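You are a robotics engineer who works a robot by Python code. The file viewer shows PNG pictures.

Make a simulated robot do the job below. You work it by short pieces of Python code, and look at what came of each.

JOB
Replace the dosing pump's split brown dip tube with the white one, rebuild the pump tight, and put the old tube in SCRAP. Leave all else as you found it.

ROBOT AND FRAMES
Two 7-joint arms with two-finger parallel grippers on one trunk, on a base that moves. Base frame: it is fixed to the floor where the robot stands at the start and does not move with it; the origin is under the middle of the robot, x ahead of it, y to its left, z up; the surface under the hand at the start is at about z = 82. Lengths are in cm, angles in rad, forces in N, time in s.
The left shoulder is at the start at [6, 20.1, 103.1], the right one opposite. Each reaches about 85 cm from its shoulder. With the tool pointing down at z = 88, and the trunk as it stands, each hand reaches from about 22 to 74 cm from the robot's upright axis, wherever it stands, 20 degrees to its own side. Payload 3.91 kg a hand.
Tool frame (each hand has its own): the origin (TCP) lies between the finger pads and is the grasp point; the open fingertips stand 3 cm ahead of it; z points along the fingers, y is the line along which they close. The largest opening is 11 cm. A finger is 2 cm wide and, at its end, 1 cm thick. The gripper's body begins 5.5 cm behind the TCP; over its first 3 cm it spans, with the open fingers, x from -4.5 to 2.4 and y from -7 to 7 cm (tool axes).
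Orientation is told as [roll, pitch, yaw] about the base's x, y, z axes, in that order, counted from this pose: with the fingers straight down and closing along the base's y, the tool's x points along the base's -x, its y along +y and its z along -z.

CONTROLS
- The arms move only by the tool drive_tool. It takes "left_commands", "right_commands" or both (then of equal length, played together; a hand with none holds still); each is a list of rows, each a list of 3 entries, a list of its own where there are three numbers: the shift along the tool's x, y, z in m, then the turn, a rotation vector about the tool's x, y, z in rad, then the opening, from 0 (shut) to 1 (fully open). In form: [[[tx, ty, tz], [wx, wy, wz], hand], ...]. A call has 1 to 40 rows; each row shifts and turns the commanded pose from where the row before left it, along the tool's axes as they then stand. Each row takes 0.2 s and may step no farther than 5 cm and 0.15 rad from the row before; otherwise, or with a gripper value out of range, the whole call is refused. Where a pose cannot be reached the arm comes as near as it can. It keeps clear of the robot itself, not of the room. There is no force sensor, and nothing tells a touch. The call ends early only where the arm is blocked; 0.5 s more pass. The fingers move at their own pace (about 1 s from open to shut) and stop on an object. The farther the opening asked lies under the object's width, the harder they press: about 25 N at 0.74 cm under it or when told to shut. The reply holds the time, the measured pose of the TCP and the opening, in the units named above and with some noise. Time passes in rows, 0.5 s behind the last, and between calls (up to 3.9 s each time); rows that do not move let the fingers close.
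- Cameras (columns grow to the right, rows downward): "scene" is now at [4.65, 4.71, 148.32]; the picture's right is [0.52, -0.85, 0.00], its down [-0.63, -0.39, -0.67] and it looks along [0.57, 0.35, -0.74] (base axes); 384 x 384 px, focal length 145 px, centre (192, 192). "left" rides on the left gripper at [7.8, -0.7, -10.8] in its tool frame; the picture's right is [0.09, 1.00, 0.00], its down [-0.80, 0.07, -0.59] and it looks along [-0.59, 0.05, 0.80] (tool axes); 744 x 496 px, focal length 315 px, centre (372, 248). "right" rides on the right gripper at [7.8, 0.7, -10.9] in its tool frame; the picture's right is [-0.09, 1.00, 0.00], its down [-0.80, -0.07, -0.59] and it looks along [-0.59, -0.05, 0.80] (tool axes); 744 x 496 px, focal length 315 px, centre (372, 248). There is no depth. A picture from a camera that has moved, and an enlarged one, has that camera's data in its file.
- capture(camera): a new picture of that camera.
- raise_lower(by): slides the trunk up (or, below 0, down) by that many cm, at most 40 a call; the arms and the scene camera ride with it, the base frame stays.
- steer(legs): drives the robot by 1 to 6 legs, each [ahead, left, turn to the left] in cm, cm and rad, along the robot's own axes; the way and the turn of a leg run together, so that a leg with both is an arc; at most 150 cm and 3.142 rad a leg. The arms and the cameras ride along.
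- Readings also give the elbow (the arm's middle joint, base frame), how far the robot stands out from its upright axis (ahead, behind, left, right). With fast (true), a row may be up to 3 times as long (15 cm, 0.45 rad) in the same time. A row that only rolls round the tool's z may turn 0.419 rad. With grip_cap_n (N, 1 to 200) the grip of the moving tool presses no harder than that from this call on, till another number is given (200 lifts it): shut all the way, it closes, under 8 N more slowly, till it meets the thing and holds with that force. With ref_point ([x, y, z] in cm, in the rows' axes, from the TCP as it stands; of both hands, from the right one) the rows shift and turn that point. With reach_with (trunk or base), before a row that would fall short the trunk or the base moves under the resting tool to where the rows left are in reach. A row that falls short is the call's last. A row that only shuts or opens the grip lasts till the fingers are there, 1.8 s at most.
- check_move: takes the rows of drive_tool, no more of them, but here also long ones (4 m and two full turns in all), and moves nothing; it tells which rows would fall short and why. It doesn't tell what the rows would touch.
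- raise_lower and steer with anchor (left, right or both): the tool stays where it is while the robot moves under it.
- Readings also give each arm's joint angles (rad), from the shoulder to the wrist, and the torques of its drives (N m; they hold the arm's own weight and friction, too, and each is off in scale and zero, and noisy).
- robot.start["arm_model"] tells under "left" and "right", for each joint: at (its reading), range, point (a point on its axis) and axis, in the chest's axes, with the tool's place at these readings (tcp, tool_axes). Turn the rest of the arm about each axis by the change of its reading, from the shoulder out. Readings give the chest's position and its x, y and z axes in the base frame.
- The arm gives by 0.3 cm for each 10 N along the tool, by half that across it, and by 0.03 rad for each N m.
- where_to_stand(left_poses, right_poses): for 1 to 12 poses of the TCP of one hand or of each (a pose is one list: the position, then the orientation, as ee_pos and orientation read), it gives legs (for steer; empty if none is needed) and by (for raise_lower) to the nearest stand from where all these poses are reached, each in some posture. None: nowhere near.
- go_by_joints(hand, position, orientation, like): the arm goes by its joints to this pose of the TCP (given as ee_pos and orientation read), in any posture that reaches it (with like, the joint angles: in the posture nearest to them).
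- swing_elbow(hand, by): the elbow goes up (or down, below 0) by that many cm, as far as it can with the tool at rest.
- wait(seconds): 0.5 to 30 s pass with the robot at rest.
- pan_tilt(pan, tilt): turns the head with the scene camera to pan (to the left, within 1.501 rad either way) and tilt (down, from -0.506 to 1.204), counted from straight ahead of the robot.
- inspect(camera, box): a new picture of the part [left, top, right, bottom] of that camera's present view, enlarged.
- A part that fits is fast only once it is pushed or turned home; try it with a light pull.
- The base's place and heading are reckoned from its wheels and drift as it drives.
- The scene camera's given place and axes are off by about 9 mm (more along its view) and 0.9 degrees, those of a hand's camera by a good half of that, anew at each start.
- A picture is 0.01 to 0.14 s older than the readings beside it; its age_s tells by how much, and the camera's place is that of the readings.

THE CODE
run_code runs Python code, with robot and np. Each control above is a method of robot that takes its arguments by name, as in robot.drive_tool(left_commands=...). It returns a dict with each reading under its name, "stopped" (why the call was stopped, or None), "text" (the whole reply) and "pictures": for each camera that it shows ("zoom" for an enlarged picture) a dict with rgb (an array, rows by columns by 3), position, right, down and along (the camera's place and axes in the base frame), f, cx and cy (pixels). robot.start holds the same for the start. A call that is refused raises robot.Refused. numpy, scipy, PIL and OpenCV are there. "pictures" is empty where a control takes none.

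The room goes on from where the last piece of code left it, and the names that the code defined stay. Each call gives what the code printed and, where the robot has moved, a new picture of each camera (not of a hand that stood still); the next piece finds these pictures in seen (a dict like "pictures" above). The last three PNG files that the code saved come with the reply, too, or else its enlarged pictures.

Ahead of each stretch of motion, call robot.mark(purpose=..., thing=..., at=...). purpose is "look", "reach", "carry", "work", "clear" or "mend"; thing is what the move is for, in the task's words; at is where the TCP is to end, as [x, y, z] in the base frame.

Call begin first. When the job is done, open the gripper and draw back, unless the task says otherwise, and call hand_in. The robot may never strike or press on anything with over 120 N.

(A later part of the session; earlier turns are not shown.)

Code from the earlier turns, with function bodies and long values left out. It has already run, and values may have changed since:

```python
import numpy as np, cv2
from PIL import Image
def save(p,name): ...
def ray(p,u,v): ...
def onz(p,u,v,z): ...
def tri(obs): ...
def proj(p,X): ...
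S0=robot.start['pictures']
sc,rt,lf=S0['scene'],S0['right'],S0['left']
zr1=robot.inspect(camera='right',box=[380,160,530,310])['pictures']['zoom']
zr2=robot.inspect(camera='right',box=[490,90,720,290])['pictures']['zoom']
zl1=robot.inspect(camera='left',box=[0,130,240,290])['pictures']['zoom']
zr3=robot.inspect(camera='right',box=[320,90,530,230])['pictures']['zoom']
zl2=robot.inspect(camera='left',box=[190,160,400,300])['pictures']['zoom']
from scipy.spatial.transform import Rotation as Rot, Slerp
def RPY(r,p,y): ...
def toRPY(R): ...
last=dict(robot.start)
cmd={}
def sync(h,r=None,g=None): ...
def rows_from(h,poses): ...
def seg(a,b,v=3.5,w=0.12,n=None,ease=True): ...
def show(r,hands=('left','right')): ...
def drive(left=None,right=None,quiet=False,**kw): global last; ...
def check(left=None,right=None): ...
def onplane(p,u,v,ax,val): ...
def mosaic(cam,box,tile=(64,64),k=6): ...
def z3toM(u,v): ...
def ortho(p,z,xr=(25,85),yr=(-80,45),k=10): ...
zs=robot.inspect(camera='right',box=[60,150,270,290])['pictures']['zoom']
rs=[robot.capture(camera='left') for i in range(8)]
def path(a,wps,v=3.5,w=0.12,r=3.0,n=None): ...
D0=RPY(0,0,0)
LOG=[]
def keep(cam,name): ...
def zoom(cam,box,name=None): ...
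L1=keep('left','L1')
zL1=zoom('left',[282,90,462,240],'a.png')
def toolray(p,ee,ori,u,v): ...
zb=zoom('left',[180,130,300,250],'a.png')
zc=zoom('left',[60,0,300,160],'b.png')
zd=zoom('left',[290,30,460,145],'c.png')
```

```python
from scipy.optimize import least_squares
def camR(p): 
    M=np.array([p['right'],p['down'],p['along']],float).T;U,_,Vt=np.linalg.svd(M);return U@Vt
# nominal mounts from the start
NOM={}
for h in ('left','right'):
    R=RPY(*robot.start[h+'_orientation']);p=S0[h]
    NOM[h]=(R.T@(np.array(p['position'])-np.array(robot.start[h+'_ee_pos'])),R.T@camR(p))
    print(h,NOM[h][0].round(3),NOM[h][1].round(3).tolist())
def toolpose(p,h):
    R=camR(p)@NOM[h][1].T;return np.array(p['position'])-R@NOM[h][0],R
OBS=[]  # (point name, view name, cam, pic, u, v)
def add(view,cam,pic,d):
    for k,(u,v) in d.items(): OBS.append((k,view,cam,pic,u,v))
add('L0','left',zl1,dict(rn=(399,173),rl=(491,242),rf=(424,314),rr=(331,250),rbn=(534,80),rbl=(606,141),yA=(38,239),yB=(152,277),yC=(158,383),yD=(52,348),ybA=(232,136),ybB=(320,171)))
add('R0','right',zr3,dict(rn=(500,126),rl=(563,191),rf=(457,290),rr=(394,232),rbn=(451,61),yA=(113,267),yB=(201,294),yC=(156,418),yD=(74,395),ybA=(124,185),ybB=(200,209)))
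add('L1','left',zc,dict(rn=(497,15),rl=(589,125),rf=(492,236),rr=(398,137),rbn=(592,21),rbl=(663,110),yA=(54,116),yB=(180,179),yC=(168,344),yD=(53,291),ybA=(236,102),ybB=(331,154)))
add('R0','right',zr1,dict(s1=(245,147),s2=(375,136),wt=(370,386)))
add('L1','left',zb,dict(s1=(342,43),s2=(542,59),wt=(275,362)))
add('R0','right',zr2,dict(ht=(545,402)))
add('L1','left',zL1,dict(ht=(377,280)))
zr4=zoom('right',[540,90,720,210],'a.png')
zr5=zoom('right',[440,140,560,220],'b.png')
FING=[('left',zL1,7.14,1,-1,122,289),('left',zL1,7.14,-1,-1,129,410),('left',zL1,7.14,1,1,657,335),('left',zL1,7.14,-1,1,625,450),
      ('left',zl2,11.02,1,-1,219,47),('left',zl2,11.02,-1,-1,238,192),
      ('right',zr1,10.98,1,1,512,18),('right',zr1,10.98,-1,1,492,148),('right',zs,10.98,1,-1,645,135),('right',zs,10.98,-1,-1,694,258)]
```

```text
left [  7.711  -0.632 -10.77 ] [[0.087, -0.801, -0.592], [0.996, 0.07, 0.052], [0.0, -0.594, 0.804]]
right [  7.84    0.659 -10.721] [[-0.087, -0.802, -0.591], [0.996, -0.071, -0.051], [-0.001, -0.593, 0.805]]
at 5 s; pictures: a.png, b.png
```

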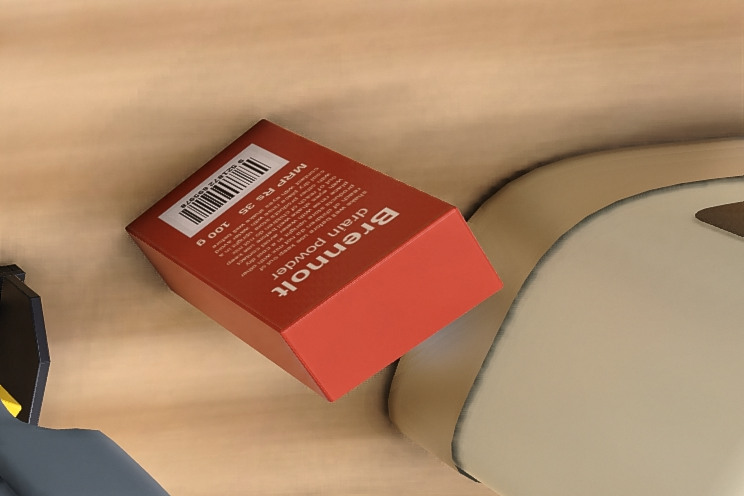

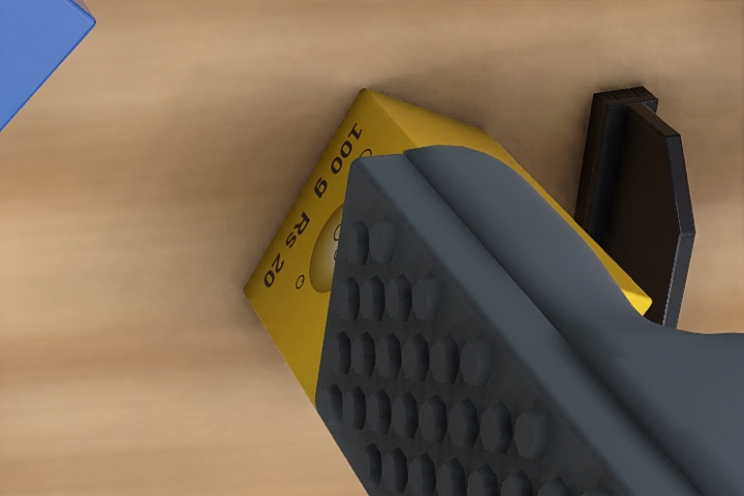

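```python
R=RPY(*L1['ori']);print(R.T@(np.array(L1['position'])-L1['ee']),(R.T@camR(L1)).round(4))
R=RPY(*last['right_orientation']);print(R.T@(np.array(zr4['position'])-np.array(last['right_ee_pos'])),(R.T@camR(zr4)).round(4))
def nomR(s):
    a=np.radians(5)*s;t=np.arcsin(0.5925)
    M=np.array([[0,-np.cos(t),-np.sin(t)],[1,0,0],[0,-np.sin(t),np.cos(t)]])
    return Rot.from_rotvec([0,0,-a]).as_matrix()@M
NOM={'left':(np.array([7.82,-0.685,-10.85]),nomR(1)),'right':(np.array([7.82,0.685,-10.85]),nomR(-1))}
print(NOM)
add('R1','right',zr4,dict(rn=(458,208),rl=(503,284),rf=(333,402),rr=(281,333),rbn=(264,119)))
add('R1','right',zr5,dict(ybA=(363,88),yB=(652,301)))
CAL={h:np.zeros(6) for h in NOM}
def mount(h,c=None):
    c=CAL[h] if c is None else c
    return NOM[h][0]+c[:3],NOM[h][1]@Rot.from_rotvec(c[3:]).as_matrix()
def pix(p,o,R,X):
    d=R.T@(X-o);return np.array([p['cx']+p['f']*d[0]/d[2],p['cy']+p['f']*d[1]/d[2]])
def BA(verbose=True):
    global PTS,VIEW
    names=sorted({o[0] for o in OBS});views=sorted({o[1] for o in OBS})
    P0=np.array([tri([(o[3],o[4],o[5]) for o in OBS if o[0]==n])[0] for n in names])
    tp=[toolpose(o[3],o[2]) for o in OBS]
    x0=np.r_[CAL['left'],CAL['right'],1.0,0.15,3.0,np.zeros(6*len(views)),P0.ravel()]
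    def f(x):
        c={'left':x[:6],'right':x[6:12]};w,e,zt=x[12:15];V=x[15:15+6*len(views)].reshape(-1,6);P=x[15+6*len(views):].reshape(-1,3)
        m={h:mount(h,c[h]) for h in c};res=[]
        VR=Rot.from_rotvec(V[:,3:]).as_matrix()
        for o,(tP,tR) in zip(OBS,tp):
            k=views.index(o[1]);R=VR[k]@tR;p=tP+V[k,:3]
            res+=list((pix(o[3],p+R@m[o[2]][0],R@m[o[2]][1],P[names.index(o[0])])-[o[4],o[5]])/1.5)
        for h,pic,g,sx,sy,u,v in FING:
            res+=list((pix(pic,m[h][0],m[h][1],np.array([sx*w,sy*(g/2+e),zt]))-[u,v])/3)
        res+=list(x[[0,1,2,6,7,8]]/0.3)+list(x[[3,4,5,9,10,11]]/0.006)+[(w-1)/0.05,(e-.15)/0.15,(zt-3)/0.08]
        res+=list((V[:,:3]/0.07).ravel())+list((V[:,3:]/0.002).ravel())
        return np.array(res)
    s=least_squares(f,x0,loss='soft_l1',f_scale=2)
    x=s.x;CAL['left']=x[:6];CAL['right']=x[6:12];PTS=dict(zip(names,x[15+6*len(views):].reshape(-1,3)));VIEW=dict(zip(views,x[15:15+6*len(views)].reshape(-1,6)))
    sd=np.sqrt(np.diag(np.linalg.inv(s.jac.T@s.jac)))
    if verbose:
        print('cost',s.cost,'n',len(s.fun),'max',np.abs(s.fun).max().round(1));print({h:CAL[h].round(4) for h in CAL},x[12:15].round(2));print('sd',sd[:15].round(4))
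        print({k:v.round(2).tolist() for k,v in PTS.items()});print({k:v.round(3).tolist() for k,v in VIEW.items()})
    return s
s=BA()
def fix(p,h=None,view=None):
    h=h or p['cam'];tP,tR=toolpose(p,h)
    if view: tP=tP+VIEW[view][:3];tR=Rot.from_rotvec(VIEW[view][3:]).as_matrix()@tR
    m=mount(h);R=tR@m[1];q=dict(p);q.update(position=tP+tR@m[0],right=R[:,0],down=R[:,1],along=R[:,2]);return q
```

```text
[  7.82213344  -0.69511682 -10.89069516] [[ 8.730e-02 -8.025e-01 -5.902e-01]
 [ 9.962e-01  7.080e-02  5.120e-02]
 [ 7.000e-04 -5.924e-01  8.056e-01]]
[  7.70158463   0.61921507 -10.78524302] [[-0.0874 -0.8023 -0.5905]
 [ 0.9962 -0.0711 -0.0509]
 [-0.0012 -0.5927  0.8054]]
{'left': (array([  7.82 ,  -0.685, -10.85 ]), array([[ 0.08715574, -0.80250501, -0.59024536],
       [ 0.9961947 ,  0.07021009,  0.05163978],
       [ 0.        , -0.5925    ,  0.80557045]])), 'right': (array([  7.82 ,   0.685, -10.85 ]), array([[-0.08715574, -0.80250501, -0.59024536],
       [ 0.9961947 , -0.07021009, -0.05163978],
       [ 0.        , -0.5925    ,  0.80557045]]))}
cost 24.00350157656874 n 159 max 3.2
{'left': array([-5.519e-01, -1.960e-01,  1.975e-01, -5.000e-04,  3.300e-03,
       -1.000e-03]), 'right': array([-0.9597,  0.0563,  0.5069, -0.0071, -0.0012,  0.0043])} [0.99 0.27 2.96]
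sd [0.1226 0.0694 0.1913 0.0044 0.0039 0.0025 0.1041 0.0648 0.1648 0.0045
 0.0035 0.0021 0.0194 0.0646 0.0818]
{'ht': [50.74, 26.25, 109.34], 'rbl': [45.57, 13.92, 82.69], 'rbn': [43.03, 11.47, 82.55], 'rf': [49.02, 10.24, 91.88], 'rl': [45.55, 13.83, 91.87], 'rn': [43.04, 11.47, 91.89], 'rr': [46.48, 7.79, 91.87], 's1': [58.87, 6.86, 82.61], 's2': [58.79, 13.77, 82.63], 'wt': [61.69, 10.28, 98.98], 'yA': [46.89, -2.66, 91.93], 'yB': [48.31, 0.53, 91.84], 'yC': [53.52, -1.76, 91.87], 'yD': [52.07, -4.95, 91.95], 'ybA': [46.89, -2.66, 82.48], 'ybB': [48.28, 0.6, 82.59]}
{'L0': [-0.028, -0.043, 0.006, -0.0, 0.001, -0.001], 'L1': [0.055, 0.028, -0.034, 0.001, -0.001, 0.001], 'R0': [-0.026, 0.01, 0.06, 0.0, 0.0, -0.0], 'R1': [0.001, 0.004, -0.028, -0.0, -0.0, -0.0]}
at 5 s; pictures: none, as the robot has not moved
```

```python
def fitcirc(obs,x0,free=(0,1,2,3)):
    x0=np.array(x0,float);free=list(free)
    def f(y):
        x=x0.copy();x[free]=y;res=[]
        for p,pts in obs:
            for u,v in pts:
                q=onz(p,u,v,x[2]);res.append(np.hypot(q[0]-x[0],q[1]-x[1])-x[3])
        return res
    s=least_squares(f,x0[free]);x=x0.copy();x[free]=s.x
    return x.round(2),np.abs(s.fun).max().round(2)
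def overlay(p,circs=(),pts=(),lines=(),name='o.png',k=1):
    im=np.ascontiguousarray(p['rgb']).astype(np.uint8).copy()
    if k!=1: im=cv2.resize(im,None,fx=k,fy=k,interpolation=cv2.INTER_CUBIC)
    f=lambda X:tuple(int(round(c*k)) for c in proj(p,X))
    for x,y,z,r in circs:
        for a in np.linspace(0,2*np.pi,48,endpoint=False): cv2.circle(im,f([x+r*np.cos(a),y+r*np.sin(a),z]),1,(0,255,0),-1)
    for X in pts: cv2.drawMarker(im,f(X),(255,0,255),cv2.MARKER_CROSS,12,1)
    for A,B in lines: cv2.line(im,f(A),f(B),(255,255,0),1)
    if name: Image.fromarray(im).save(name)
    return im
a=fix(zL1,'left','L1');b=fix(zr2,'right','R0');d=fix(zd,'left','L1')
print('collar top',fitcirc([(a,[(266,185),(267,152),(283,116),(311,87),(345,69),(455,98),(479,135),(486,176),(479,214),(278,228)]),(b,[(374,330),(385,303),(412,279),(450,265),(487,264),(511,277),(516,298),(503,327),(425,371)])],[50.7,26.3,104,2.6]))
print('collar bottom',fitcirc([(b,[(338,283),(352,259),(380,238),(412,229)]),(a,[(293,75),(317,49),(348,34)])],[50.7,26.25,100,2.65],free=(2,)))
print('head',fitcirc([(a,[(279,275),(290,318),(325,353),(375,367),(425,355),(460,321),(474,275)]),(b,[(492,425),(520,443),(560,438),(595,412),(608,385),(595,364)])],[50.7,26.3,109,1.9]))
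print('spout tip',tri([(d,410,100),(b,600,222)]),'bend',tri([(d,403,215),(b,607,265)]),'root',tri([(a,387,175),(b,565,355)]))
overlay(b,[(50.7,26.25,z,r) for z,r in [(109,1.9),(108.4,1.9),(106.9,1.4),(103.6,2.65),(99.8,2.65),(103.6,0.75)]],name='a.png')
zs1=zoom('scene',[188,152,224,188],'b.png')
```

```text
collar top (array([ 50.84,  26.3 , 103.38,   2.74]), np.float64(0.15))
collar bottom (array([ 50.7 ,  26.25, 100.14,   2.65]), np.float64(0.09))
head (array([ 50.67,  26.22, 109.6 ,   1.87]), np.float64(0.12))
spout tip (array([ 44.18,  26.16, 107.95]), [0.07, 0.07]) bend (array([ 45.34,  26.2 , 108.86]), [0.03, 0.03]) root (array([ 48.77,  26.24, 109.12]), [0.02, 0.02])
at 5 s; pictures: a.png, b.png
```

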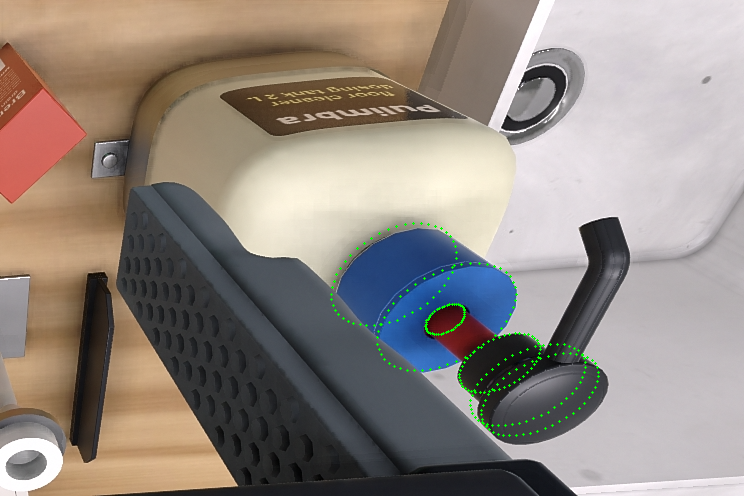

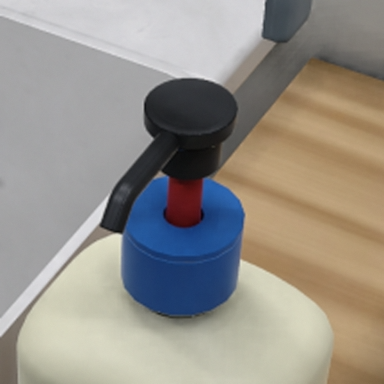

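```python
AX=np.array([50.75,26.3])
robot.mark(purpose='reach',thing='pump head',at=[*AX,110.35])
r=drive(left=path(cmd['left'],[([*AX,114.5],D0,0.56),([*AX,110.35],D0,0.52)],v=2.2))
L2=keep('left','L2')
zL2=zoom('left',[282,160,462,300],'a.png')
a=fix(zL2)
print(toolpose(zL2,'left')[0])
overlay(a,[(50.7,26.25,109.6,1.87),(50.7,26.25,103.4,2.72)],name='a.png')
```

```text
t 6.6 stopped None
left [50.47, 26.28, 110.15] [-0.004, 0.001, 0.002] gap 5.72 cmd [ 50.75  26.3  110.35] [0. 0. 0.] 0.52
   q [-0.049, 0.412, 0.051, 1.25, -0.365, 1.52, 0.124] tau [-4.36, -11.44, 2.57, -6.05, -0.08, 0.03, -0.06] elbow [19.33, 30.34, 132.28]
[ 50.5127206   26.37362641 110.24846688]
at 7 s; pictures: scene, left, a.png
```

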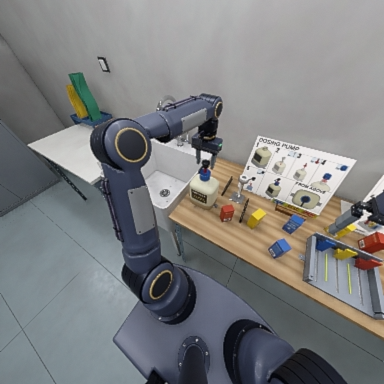

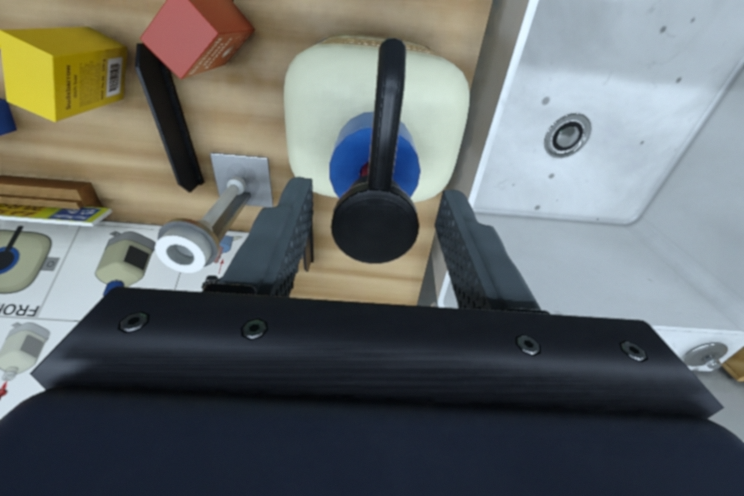

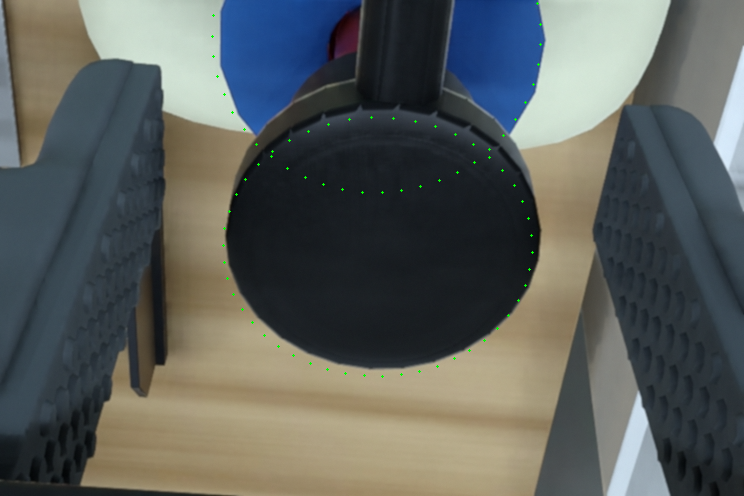

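```python
def grip(h,g,**kw):
    return drive(**{h:[(cmd[h][0],cmd[h][1],g)]},**kw)
robot.mark(purpose='work',thing='pump head',at=[*AX,114.5])
r=grip('left',0.0)
HEADG=(np.array(r['left_ee_pos']),r['left_orientation'],cmd['left'][0].copy())
L3=keep('left','L3'); zL3=zoom('left',[282,160,462,300],'a.png')
r=drive(left=[([*AX,110.35+d],D0,0.0) for d in (0.2,0.5,0.9,1.4,2.0)])
L4=keep('left','L4'); zL4=zoom('left',[282,160,462,300],'b.png')
zs1=zoom('scene',[178,140,234,196],'c.png')
```

```text
t 7.9 stopped None
left [50.48, 26.41, 110.25] [0.001, -0.003, 0.0] gap 3.68 cmd [ 50.75  26.3  110.35] [0. 0. 0.] 0.0
   q [-0.051, 0.408, 0.051, 1.251, -0.37, 1.517, 0.126] tau [-4.27, -10.72, 2.38, -5.01, 0.04, -0.21, -0.03] elbow [19.27, 30.25, 132.46]
t 9.4 stopped None
left [50.66, 26.23, 112.46] [-0.001, -0.003, 0.0] gap 3.68 cmd [ 50.75  26.3  112.35] [0. 0. 0.] 0.0
   q [-0.066, 0.407, 0.054, 1.19, -0.37, 1.583, 0.12] tau [-4.78, -11.58, 2.46, -5.97, -0.06, 0.04, -0.02] elbow [19.57, 29.76, 132.61]
at 9 s; pictures: scene, left, a.png, b.png, c.png
```

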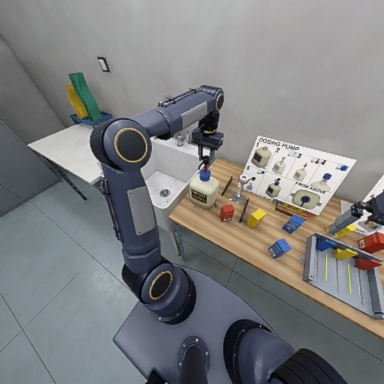

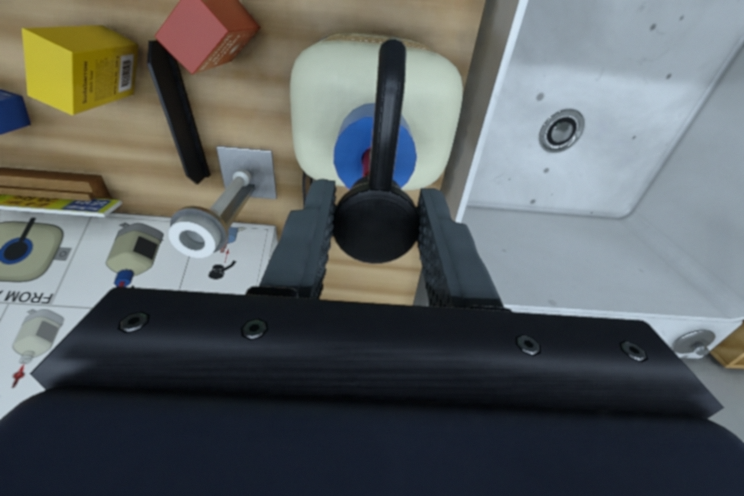

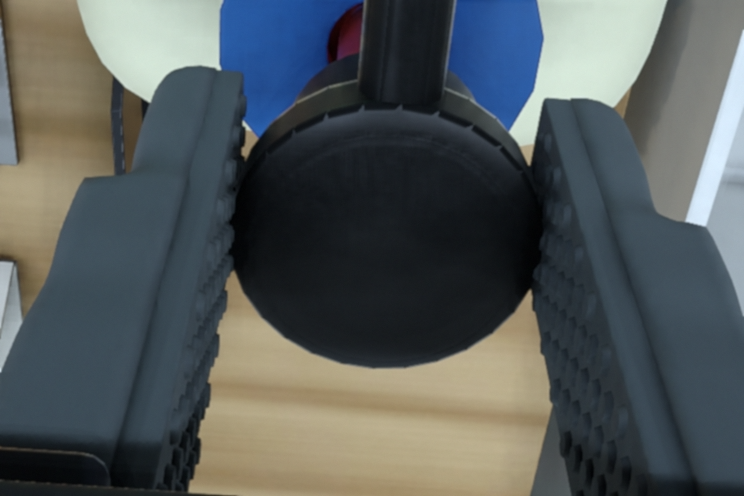

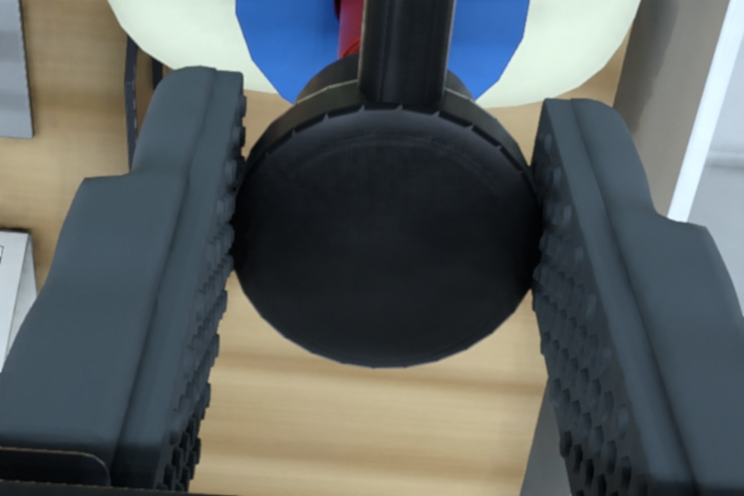

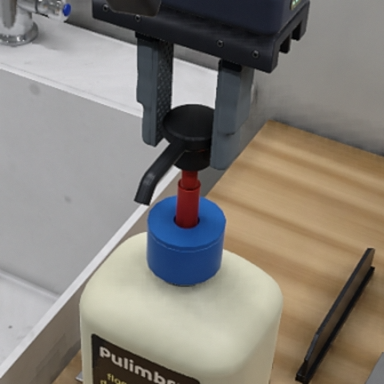

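```python
HP=np.array([38.2,30.0])
robot.mark(purpose='carry',thing='pump head',at=[*HP,85.8])
P=path(cmd['left'],[([*AX,115.5],D0,0),([38.2,30,113],D0,0),([*HP,87.3],D0,0)],v=3.8,r=5)
r=drive(left=P)
L5=keep('left','L5'); zL5=zoom('left',[282,160,462,300],'a.png')
zs1=zoom('scene',[160,160,224,224],'b.png')
zr6=zoom('right',[620,60,744,200],'c.png')
```

```text
t 12.6 stopped None
left [38.12, 30.07, 87.47] [-0.001, -0.001, 0.0] gap 3.68 cmd [38.2 30.  87.3] [0. 0. 0.] 0.0
   q [0.131, 0.375, -0.119, 2.051, -0.478, 0.688, 0.127] tau [-3.11, -9.85, 1.85, -3.31, -0.12, -0.12, -0.07] elbow [18.24, 32.76, 132.12]
at 13 s; pictures: scene, left, a.png, b.png, c.png
```

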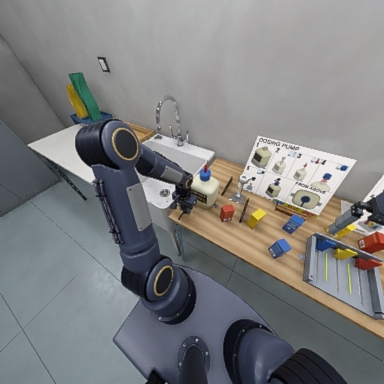

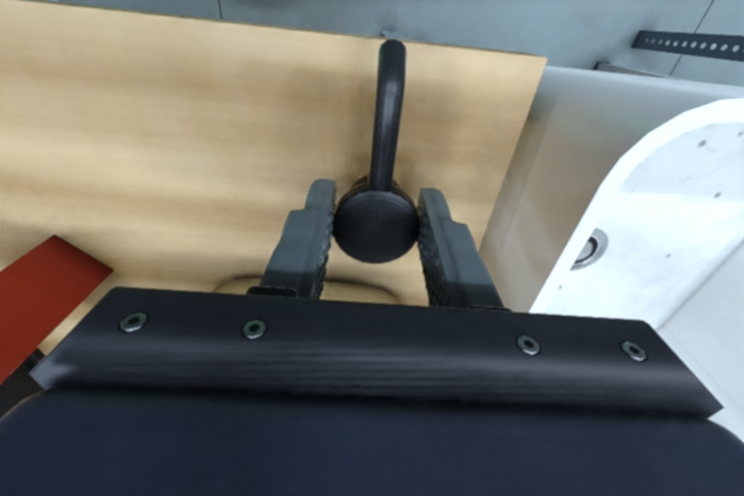

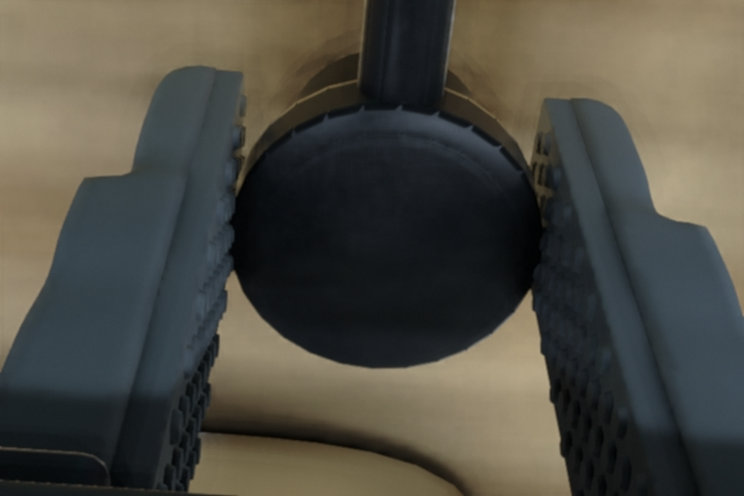

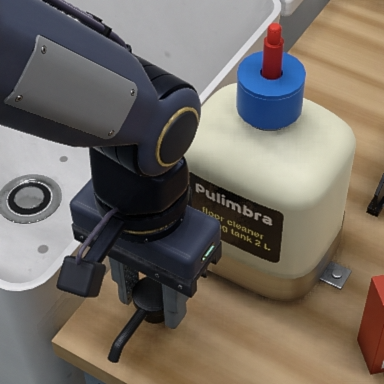

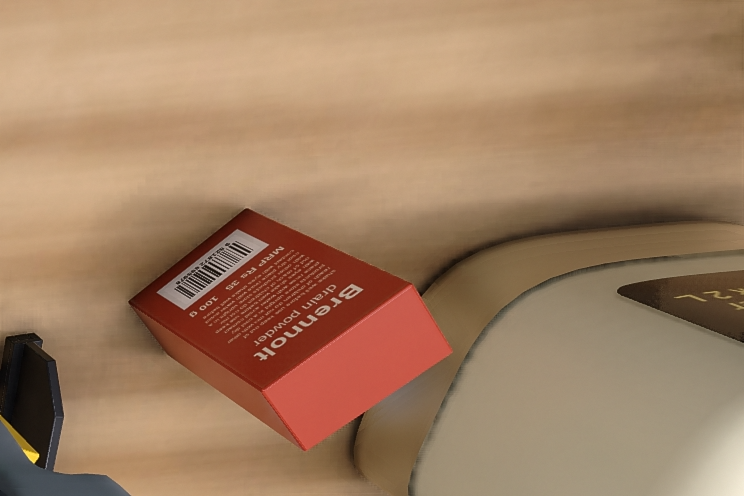

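```python
ze=zoom('left',[20,200,140,280],'a.png')
zf=zoom('left',[480,20,600,100],'b.png')
Image.fromarray(cv2.resize(np.ascontiguousarray(lf['rgb'][50:110,330:420]).astype(np.uint8),None,fx=8,fy=8,interpolation=cv2.INTER_CUBIC)).save('c.png')
```

```text
at 13 s; pictures: a.png, b.png, c.png
```

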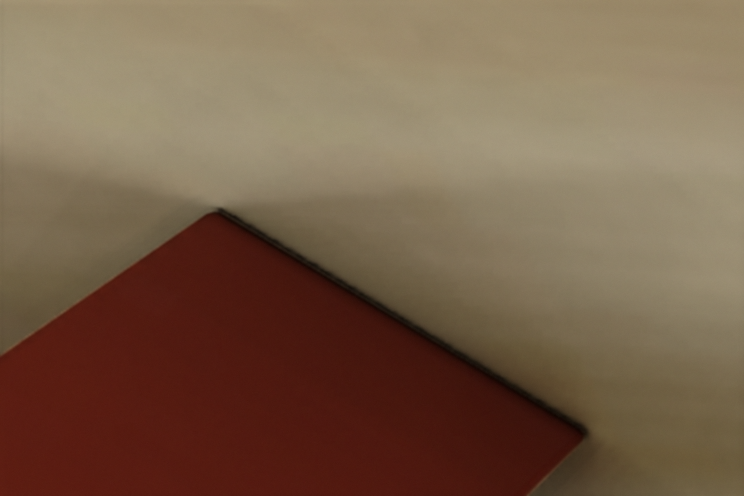

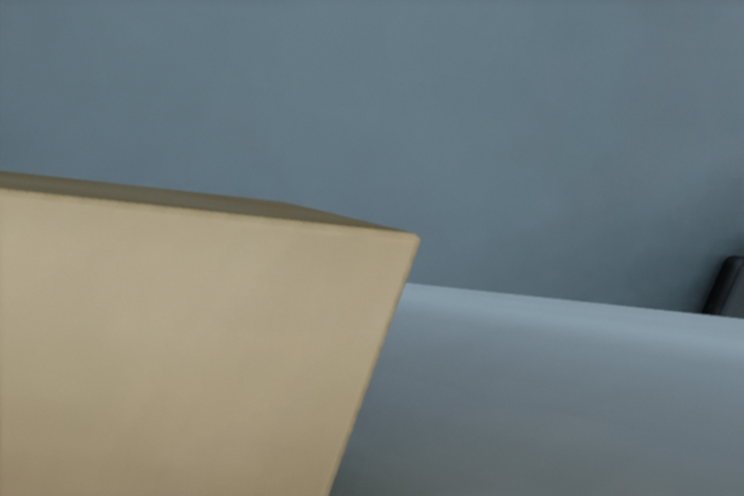

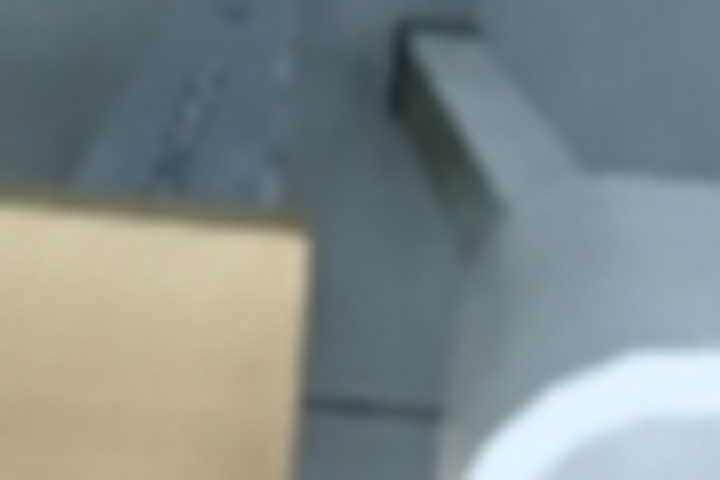

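```python
add('L5','left',ze,dict(rbn=(216,208),rbl=(587,432)))
add('L5','left',zf,dict(bc=(420,234)))
add('L0','left',lf,dict(bc=(330+312/8,50+228/8)))
add('L2','left',zL2,dict(ht=(384,238)))
FING+= [('left',zL2,5.72,1,-1,161,66),('left',zL2,5.72,1,1,624,105),('left',zL2,5.72,-1,1,594,236),('left',zL3,3.68,1,-1,243,72),('left',zL3,3.68,1,1,544,99)]
s=BA()
```

```text
cost 29.770205547237175 n 191 max 3.8
{'left': array([-0.7491, -0.1951,  0.4851,  0.0016,  0.004 , -0.0015]), 'right': array([-1.129 ,  0.0412,  0.7549, -0.0051, -0.0012,  0.0038])} [0.98 0.15 2.94]
sd [0.0829 0.0558 0.1567 0.0032 0.0034 0.0022 0.0707 0.059  0.1323 0.0034
 0.0032 0.0021 0.016  0.0386 0.0871]
{'bc': [31.81, 36.85, 81.87], 'ht': [50.88, 26.3, 108.99], 'rbl': [45.68, 13.93, 82.21], 'rbn': [43.11, 11.49, 82.19], 'rf': [49.14, 10.26, 91.5], 'rl': [45.66, 13.86, 91.51], 'rn': [43.14, 11.49, 91.54], 'rr': [46.59, 7.81, 91.5], 's1': [58.99, 6.88, 82.19], 's2': [58.9, 13.81, 82.21], 'wt': [61.84, 10.31, 98.58], 'yA': [47.02, -2.67, 91.54], 'yB': [48.43, 0.54, 91.46], 'yC': [53.66, -1.76, 91.47], 'yD': [52.21, -4.95, 91.55], 'ybA': [47.0, -2.66, 82.08], 'ybB': [48.39, 0.6, 82.19]}
{'L0': [-0.046, -0.03, -0.002, -0.0, 0.001, -0.001], 'L1': [0.026, 0.06, -0.052, 0.001, -0.001, 0.001], 'L2': [0.058, -0.032, 0.032, -0.0, -0.0, -0.0], 'L5': [-0.008, -0.014, 0.01, -0.0, -0.0, 0.0], 'R0': [-0.028, 0.025, 0.042, 0.001, 0.0, 0.0], 'R1': [-0.0, -0.005, -0.033, -0.0, -0.0, -0.0]}
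at 13 s; pictures: none, as the robot has not moved
```

```python
r=drive(left=[([*HP,z],D0,0.0) for z in (86.6,86.0,85.65,85.4)])
L6=keep('left','L6'); zL6=zoom('left',[282,160,462,300],'a.png')
print(toolpose(zL6,'left')[0])
zs1=zoom('scene',[168,196,200,228],'b.png')
```

```text
t 13.6 stopped None
left [38.06, 29.95, 85.88] [-0.003, 0.002, 0.0] gap 3.68 cmd [38.2 30.  85.4] [0. 0. 0.] 0.0
   q [0.141, 0.419, -0.129, 2.054, -0.489, 0.641, 0.134] tau [-2.59, -5.56, 1.52, -2.53, -0.06, -0.83, -0.03] elbow [19.31, 32.42, 131.42]
[38.10905395 29.95927944 85.88680245]
at 14 s; pictures: scene, left, a.png, b.png
```

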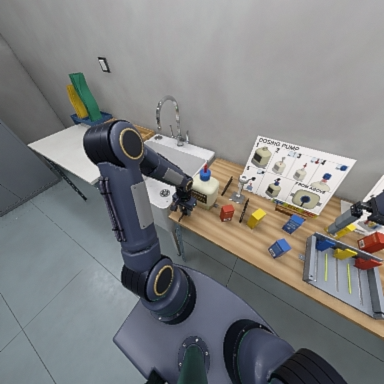

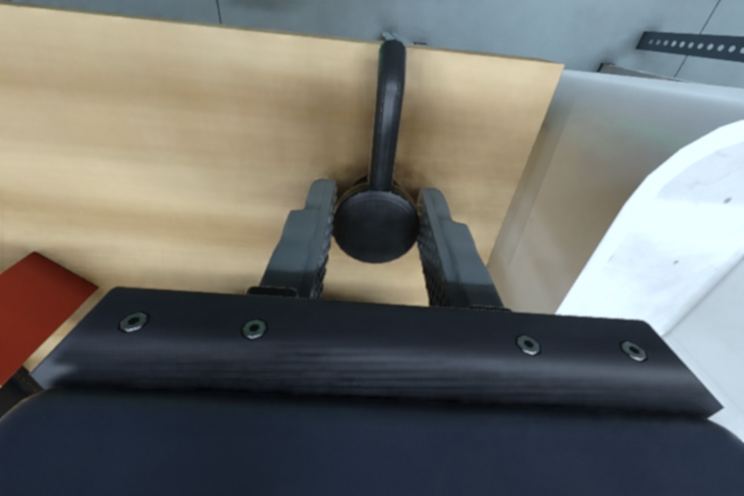

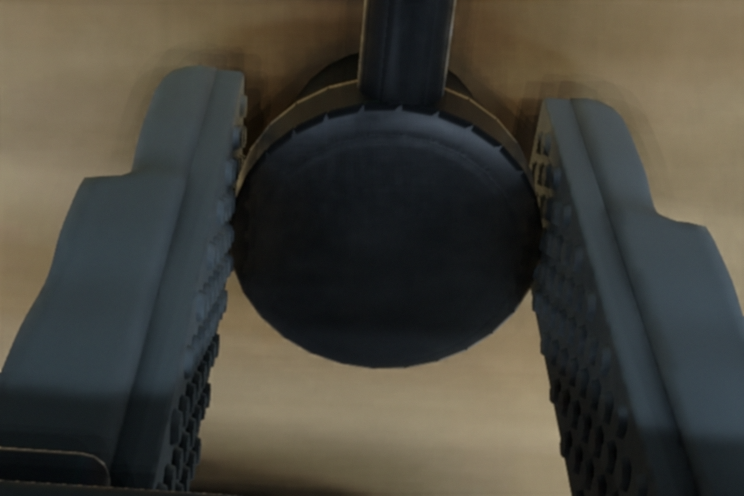

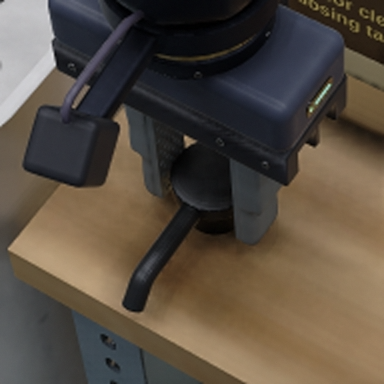

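```python
def Y(a): return RPY(0,0,a)
AX=np.array([50.8,26.3])
robot.mark(purpose='clear',thing='pump head',at=[*HP,95])
r=drive(left=[([*HP,85.7],D0,0.3),([*HP,85.7],D0,0.5),([*HP,85.7],D0,0.5),([*HP,85.7],D0,0.5),([*HP,86.5],D0,0.5),([*HP,88.5],D0,0.5),([*HP,91.5],D0,0.52),([*HP,95],D0,0.55)])
L7=keep('left','L7'); zL7=zoom('left',[282,30,462,230],'a.png')
robot.mark(purpose='reach',thing='blue collar',at=[*AX,103.5])
P=path(cmd['left'],[([38.8,29.8,112.5],Y(-1.1),0.66),([*AX,112.5],Y(-2.1),0.72),([*AX,110],Y(-2.4),0.72)],v=3.8,w=0.145,r=5)
print(len(P)); c=check(left=P)
```

```text
t 16.3 stopped None
left [38.16, 29.96, 95.02] [-0.003, 0.002, -0.001] gap 6.05 cmd [38.2 30.  95. ] [0. 0. 0.] 0.55
   q [0.084, 0.204, -0.077, 1.981, -0.41, 0.942, 0.082] tau [-2.47, -7.86, 1.96, -4.64, -0.06, -0.09, -0.03] elbow [12.98, 32.05, 133.76]
21
every row is in reach
at 16 s; pictures: scene, left, a.png
```

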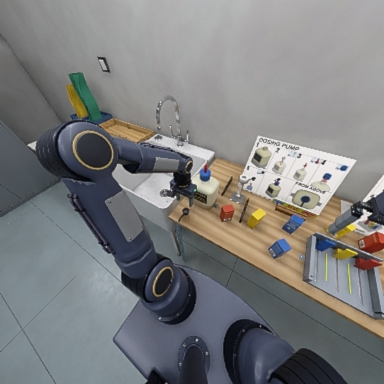

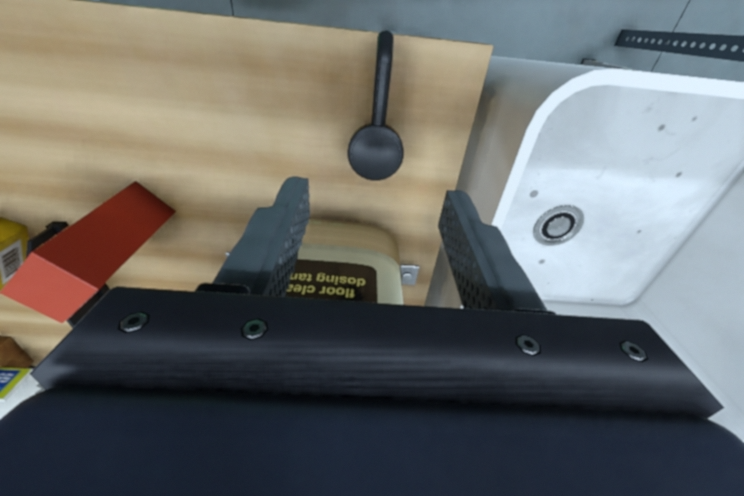

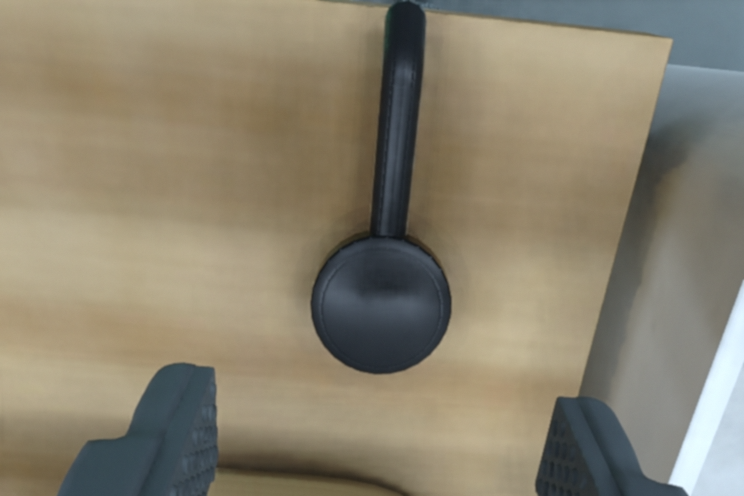

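```python
r=drive(left=P)
L8=keep('left','L8'); zL8=zoom('left',[282,100,462,260],'a.png')
overlay(fix(zL8),[(50.85,26.3,103.0,2.72)],pts=[(50.85,26.3,107.8)],name='b.png')
```

```text
t 20.7 stopped None
left [50.67, 26.28, 110.07] [-0.001, -0.003, -2.399] gap 7.85 cmd [ 50.8  26.3 110. ] [ 0.   0.  -2.4] 0.72
   q [0.073, 0.424, 0.237, 1.25, -0.442, 1.538, -2.225] tau [-4.03, -11.85, 2.67, -5.23, -0.2, -0.12, -0.08] elbow [19.85, 31.67, 131.61]
at 21 s; pictures: scene, left, a.png, b.png
```

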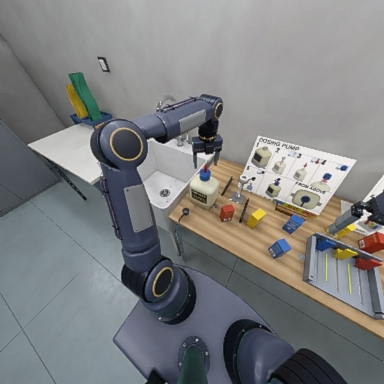

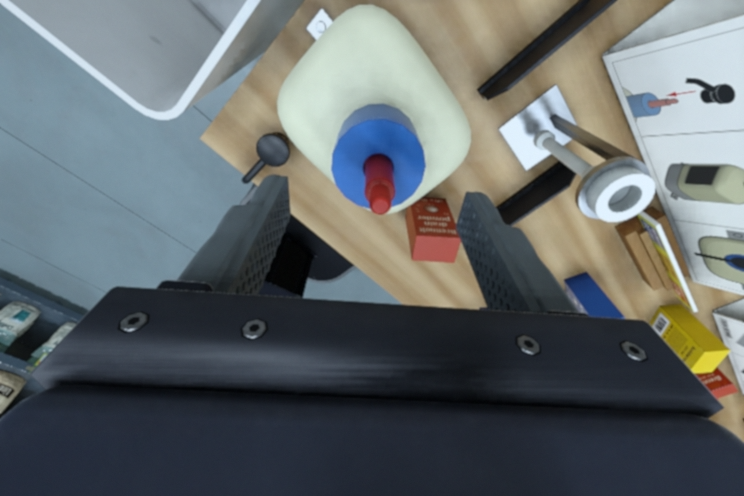

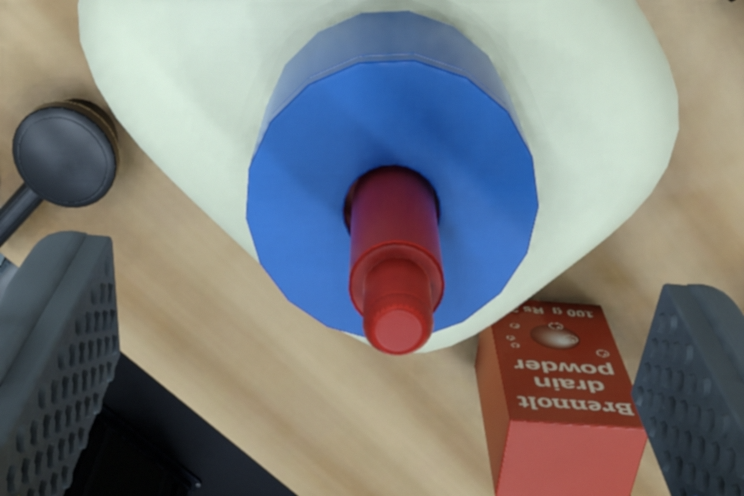

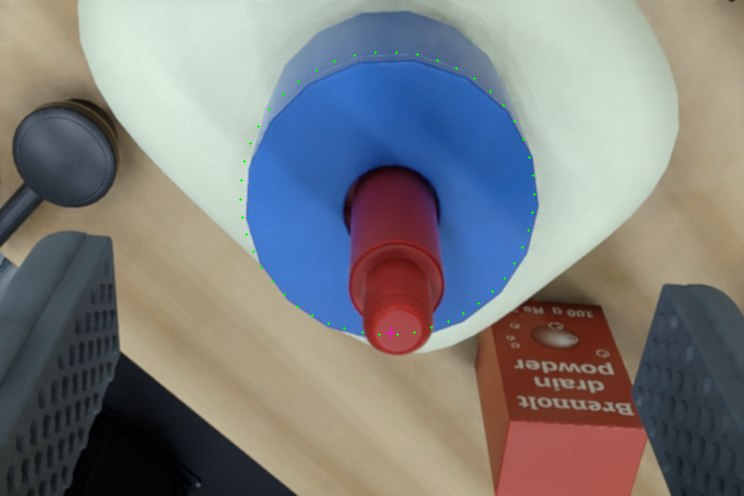

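```python
zg=zoom('left',[480,70,690,240],'a.png')
zh=zoom('left',[180,110,300,190],'b.png')
zi=zoom('left',[380,190,500,270],'c.png')
```

```text
at 21 s; pictures: a.png, b.png, c.png
```

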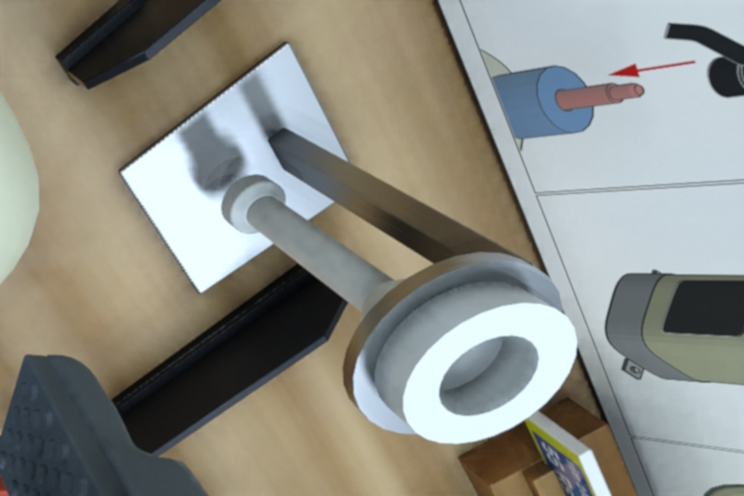

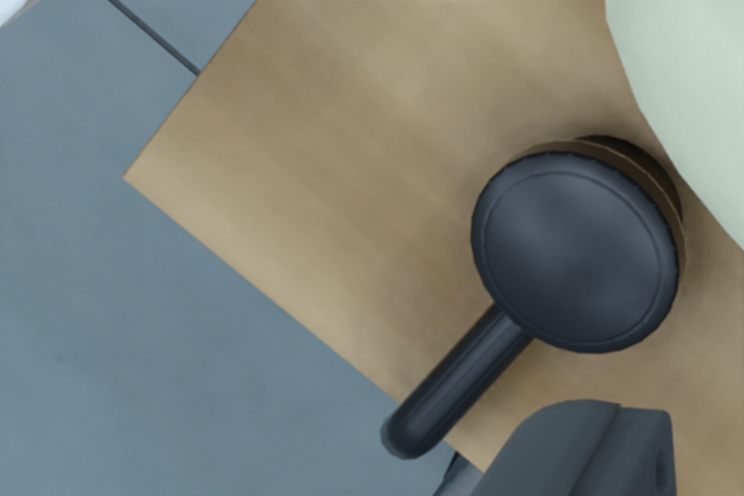

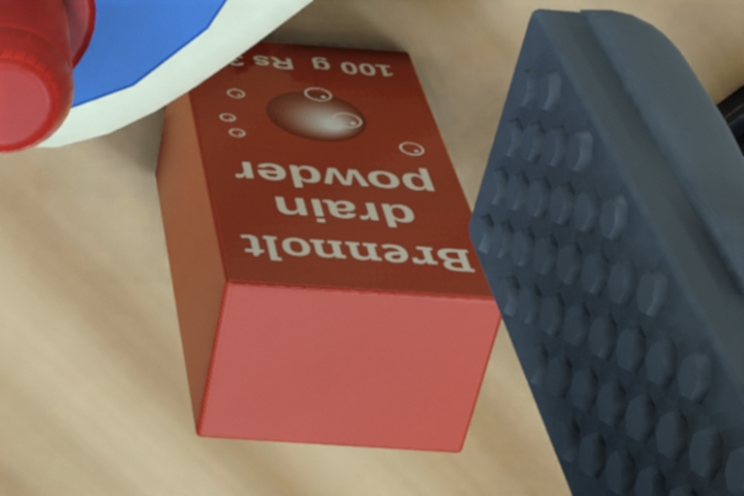

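```python
add('L8','left',zg,dict(s1=(200,293),s2=(120,172),wt=(488,375)))
add('L8','left',zh,dict(bc=(123,177),hb=(575,255)))
add('L8','left',zi,dict(rl=(227,282),rn=(197,436),rr=(463,452)))
add('L7','left',zL7,dict(bc=(672,38),hb=(381,307)))
s=BA()
a1=fix(zL1,view='L1');b=fix(zr2,view='R0');a8=fix(zL8,view='L8');a2=fix(zL2,view='L2')
print('collar top',fitcirc([(a1,[(266,185),(267,152),(283,116),(311,87),(345,69),(455,98),(479,135),(486,176),(479,214),(278,228)]),(b,[(374,330),(385,303),(412,279),(450,265),(487,264),(511,277),(516,298),(503,327),(425,371)]),(a8,[(247,215),(251,160),(272,118),(310,85),(358,62),(411,60),(466,77),(507,112),(533,160),(539,207),(528,252),(500,295),(260,263),(289,301),(328,327)])],[50.7,26.3,104,2.6]))
print('collar bottom',fitcirc([(a8,[(315,34),(360,13),(409,11),(455,29),(490,59)])],[50.8,26.3,100,2.72],free=(2,)))
print('stem top',onplane(a8,397,329,0,50.8),onplane(a8,397,329,1,26.3))
print('stem shoulder',fitcirc([(a8,[(349,285),(360,257),(395,243),(430,256),(444,285)])],[50.8,26.3,106.3,.7],free=(2,3)))
g8=fix(zg,view='L8');b1=fix(zr1,view='R0');b2=fix(zb,view='L1')
print('white top',fitcirc([(g8,[(403,403),(420,355),(470,316),(520,304),(560,312),(578,345),(560,392),(510,430),(450,444),(415,430)]),(b1,[(321,392),(335,365),(372,352),(405,360),(420,381),(405,410),(370,422),(335,412)]),(b2,[(194,340),(205,310),(245,294),(295,302),(335,330),(205,380),(245,416),(295,429)])],[61.7,10.3,98.6,1.8]))
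print('white hole',fitcirc([(g8,[(440,393),(460,355),(505,336),(538,355),(520,394),(470,415)]),(b1,[(343,390),(370,366),(398,383),(370,407)]),(b2,[(229,355),(260,326),(305,345),(321,378),(290,402),(245,385)])],[61.7,10.3,98.6,1.]))
```

```text
cost 34.43746213997874 n 223 max 3.9
{'left': array([-0.8236, -0.1411,  0.6298,  0.0015,  0.0011, -0.0027]), 'right': array([-1.1564,  0.0563,  0.8442, -0.0067, -0.0024,  0.0034])} [0.97 0.11 2.93]
sd [0.0648 0.0354 0.1247 0.0022 0.0021 0.0019 0.062  0.0516 0.1168 0.0028
 0.0027 0.002  0.0145 0.0277 0.0895]
{'bc': [31.89, 36.67, 82.0], 'hb': [38.42, 29.96, 84.69], 'ht': [50.97, 26.31, 108.86], 'rbl': [45.78, 13.85, 82.11], 'rbn': [43.21, 11.41, 82.11], 'rf': [49.23, 10.2, 91.43], 'rl': [45.75, 13.81, 91.41], 'rn': [43.23, 11.43, 91.46], 'rr': [46.69, 7.75, 91.44], 's1': [59.05, 6.81, 82.23], 's2': [58.99, 13.72, 82.19], 'wt': [61.99, 10.24, 98.48], 'yA': [47.1, -2.73, 91.51], 'yB': [48.51, 0.48, 91.42], 'yC': [53.74, -1.82, 91.44], 'yD': [52.29, -5.02, 91.53], 'ybA': [47.08, -2.74, 82.07], 'ybB': [48.47, 0.52, 82.16]}
{'L0': [-0.04, -0.027, -0.008, -0.0, 0.001, -0.001], 'L1': [0.033, 0.074, -0.023, 0.0, -0.001, 0.001], 'L2': [0.077, -0.04, 0.042, -0.0, -0.0, -0.0], 'L5': [-0.001, -0.055, 0.031, -0.001, -0.0, 0.0], 'L7': [-0.018, 0.098, 0.007, 0.001, 0.0, -0.0], 'L8': [-0.019, -0.034, -0.082, 0.0, -0.0, 0.0], 'R0': [-0.028, 0.012, 0.05, 0.0, 0.0, -0.0], 'R1': [0.004, -0.009, -0.024, -0.0, -0.0, -0.0]}
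Traceback (most recent call last):
  File "code25", line 7, in <module>
    a1=fix(zL1,view='L1');b=fix(zr2,view='R0');a8=fix(zL8,view='L8');a2=fix(zL2,view='L2')
                            ~~~^^^^^^^^^^^^^^^
  File "code14", line 45, in fix
    h=h or p['cam'];tP,tR=toolpose(p,h)
           ~^^^^^^^
KeyError: 'cam'
at 21 s; pictures: none, as the robot has not moved
```

```python
for z_ in (zr1,zr2,zr3,zs): z_['cam']='right'
a1=fix(zL1,view='L1');b=fix(zr2,'right',view='R0');a8=fix(zL8,view='L8');a2=fix(zL2,view='L2')
print('collar top',fitcirc([(a1,[(266,185),(267,152),(283,116),(311,87),(345,69),(455,98),(479,135),(486,176),(479,214),(278,228)]),(b,[(374,330),(385,303),(412,279),(450,265),(487,264),(511,277),(516,298),(503,327),(425,371)]),(a8,[(247,215),(251,160),(272,118),(310,85),(358,62),(411,60),(466,77),(507,112),(533,160),(539,207),(528,252),(500,295),(260,263),(289,301),(328,327)])],[50.7,26.3,104,2.6]))
print('collar bottom',fitcirc([(a8,[(315,34),(360,13),(409,11),(455,29),(490,59)])],[50.9,26.3,100,2.72],free=(2,)))
print('stem top',onplane(a8,397,329,0,50.9),onplane(a8,397,329,1,26.3))
print('stem shoulder',fitcirc([(a8,[(349,285),(360,257),(395,243),(430,256),(444,285)])],[50.9,26.3,106.3,.7],free=(2,3)))
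g8=fix(zg,view='L8');b1=fix(zr1,'right',view='R0');b2=fix(zb,view='L1')
print('white top',fitcirc([(g8,[(403,403),(420,355),(470,316),(520,304),(560,312),(578,345),(560,392),(510,430),(450,444),(415,430)]),(b1,[(321,392),(335,365),(372,352),(405,360),(420,381),(405,410),(370,422),(335,412)]),(b2,[(194,340),(205,310),(245,294),(295,302),(335,330),(205,380),(245,416),(295,429)])],[61.7,10.3,98.6,1.8]))
print('white hole',fitcirc([(g8,[(440,393),(460,355),(505,336),(538,355),(520,394),(470,415)]),(b1,[(343,390),(370,366),(398,383),(370,407)]),(b2,[(229,355),(260,326),(305,345),(321,378),(290,402),(245,385)])],[61.7,10.3,98.6,1.]))
print('flange bottom',fitcirc([(g8,[(375,372),(395,325),(440,294),(490,281)])],[62,10.25,97.2,1.83],free=(2,)))
print('foot',tri([(g8,253,205),(b1,316,210),(b2,433,157)]))
```

```text
collar top (array([ 50.88,  26.22, 103.12,   2.68]), np.float64(0.23))
collar bottom (array([ 50.9 ,  26.3 , 100.45,   2.72]), np.float64(0.03))
stem top [ 50.9         26.21269434 107.63057287] [ 50.97195333  26.3        107.83471722]
stem shoulder (array([ 50.9 ,  26.3 , 106.45,   0.74]), np.float64(0.08))
white top (array([61.95, 10.27, 98.58,  2.07]), np.float64(0.16))
white hole (array([61.97, 10.25, 98.55,  1.17]), np.float64(0.1))
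flange bottom (array([62.  , 10.25, 96.78,  1.83]), np.float64(0.07))
foot (array([61.93, 10.28, 84.54]), [0.01, 0.06, 0.05])
at 21 s; pictures: none, as the robot has not moved
```

```python
AX=np.array([50.98,26.27])
robot.mark(purpose='reach',thing='blue collar',at=[*AX,103.55])
r=drive(left=path(cmd['left'],[([*AX,103.55],Y(-2.4),0.68)],v=2.2)+[([*AX,103.55],Y(-2.4),0.0)])
L9=keep('left','L9'); zL9=zoom('left',[262,150,482,300],'a.png'); print(toolpose(zL9,'left')[0])
robot.mark(purpose='work',thing='blue collar',at=[*AX,104])
r=drive(left=[([*AX,103.55+0.1*i/6],Y(a),0.0) for i,a in enumerate([-2.35,-2.25,-2.12,-1.95,-1.75,-1.55,-1.4])])
L10=keep('left','L10'); zL10=zoom('left',[262,150,482,300],'b.png'); print(toolpose(zL10,'left')[0])
```

```text
t 23.2 stopped None
left [50.81, 26.07, 103.65] [-0.001, 0.002, -2.401] gap 5.21 cmd [ 50.98  26.27 103.55] [ 0.   0.  -2.4] 0.0
   q [0.115, 0.454, 0.22, 1.401, -0.459, 1.351, -2.201] tau [-3.79, -12.99, 2.49, -5.44, -0.31, 0.32, -0.04] elbow [20.62, 32.18, 130.98]
[ 50.79246769  26.17158252 103.74227612]
t 25.0 stopped None
left [50.91, 26.18, 103.64] [-0.003, 0.003, -1.4] gap 5.21 cmd [ 50.98  26.27 103.65] [ 0.   0.  -1.4] 0.0
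   q [-0.003, 0.452, 0.049, 1.393, -0.382, 1.335, -1.255] tau [-3.97, -12.18, 1.58, -5.59, -0.36, 0.54, -0.02] elbow [20.44, 30.7, 131.83]
[ 50.87762932  26.04584368 103.74403774]
at 25 s; pictures: scene, left, a.png, b.png
```

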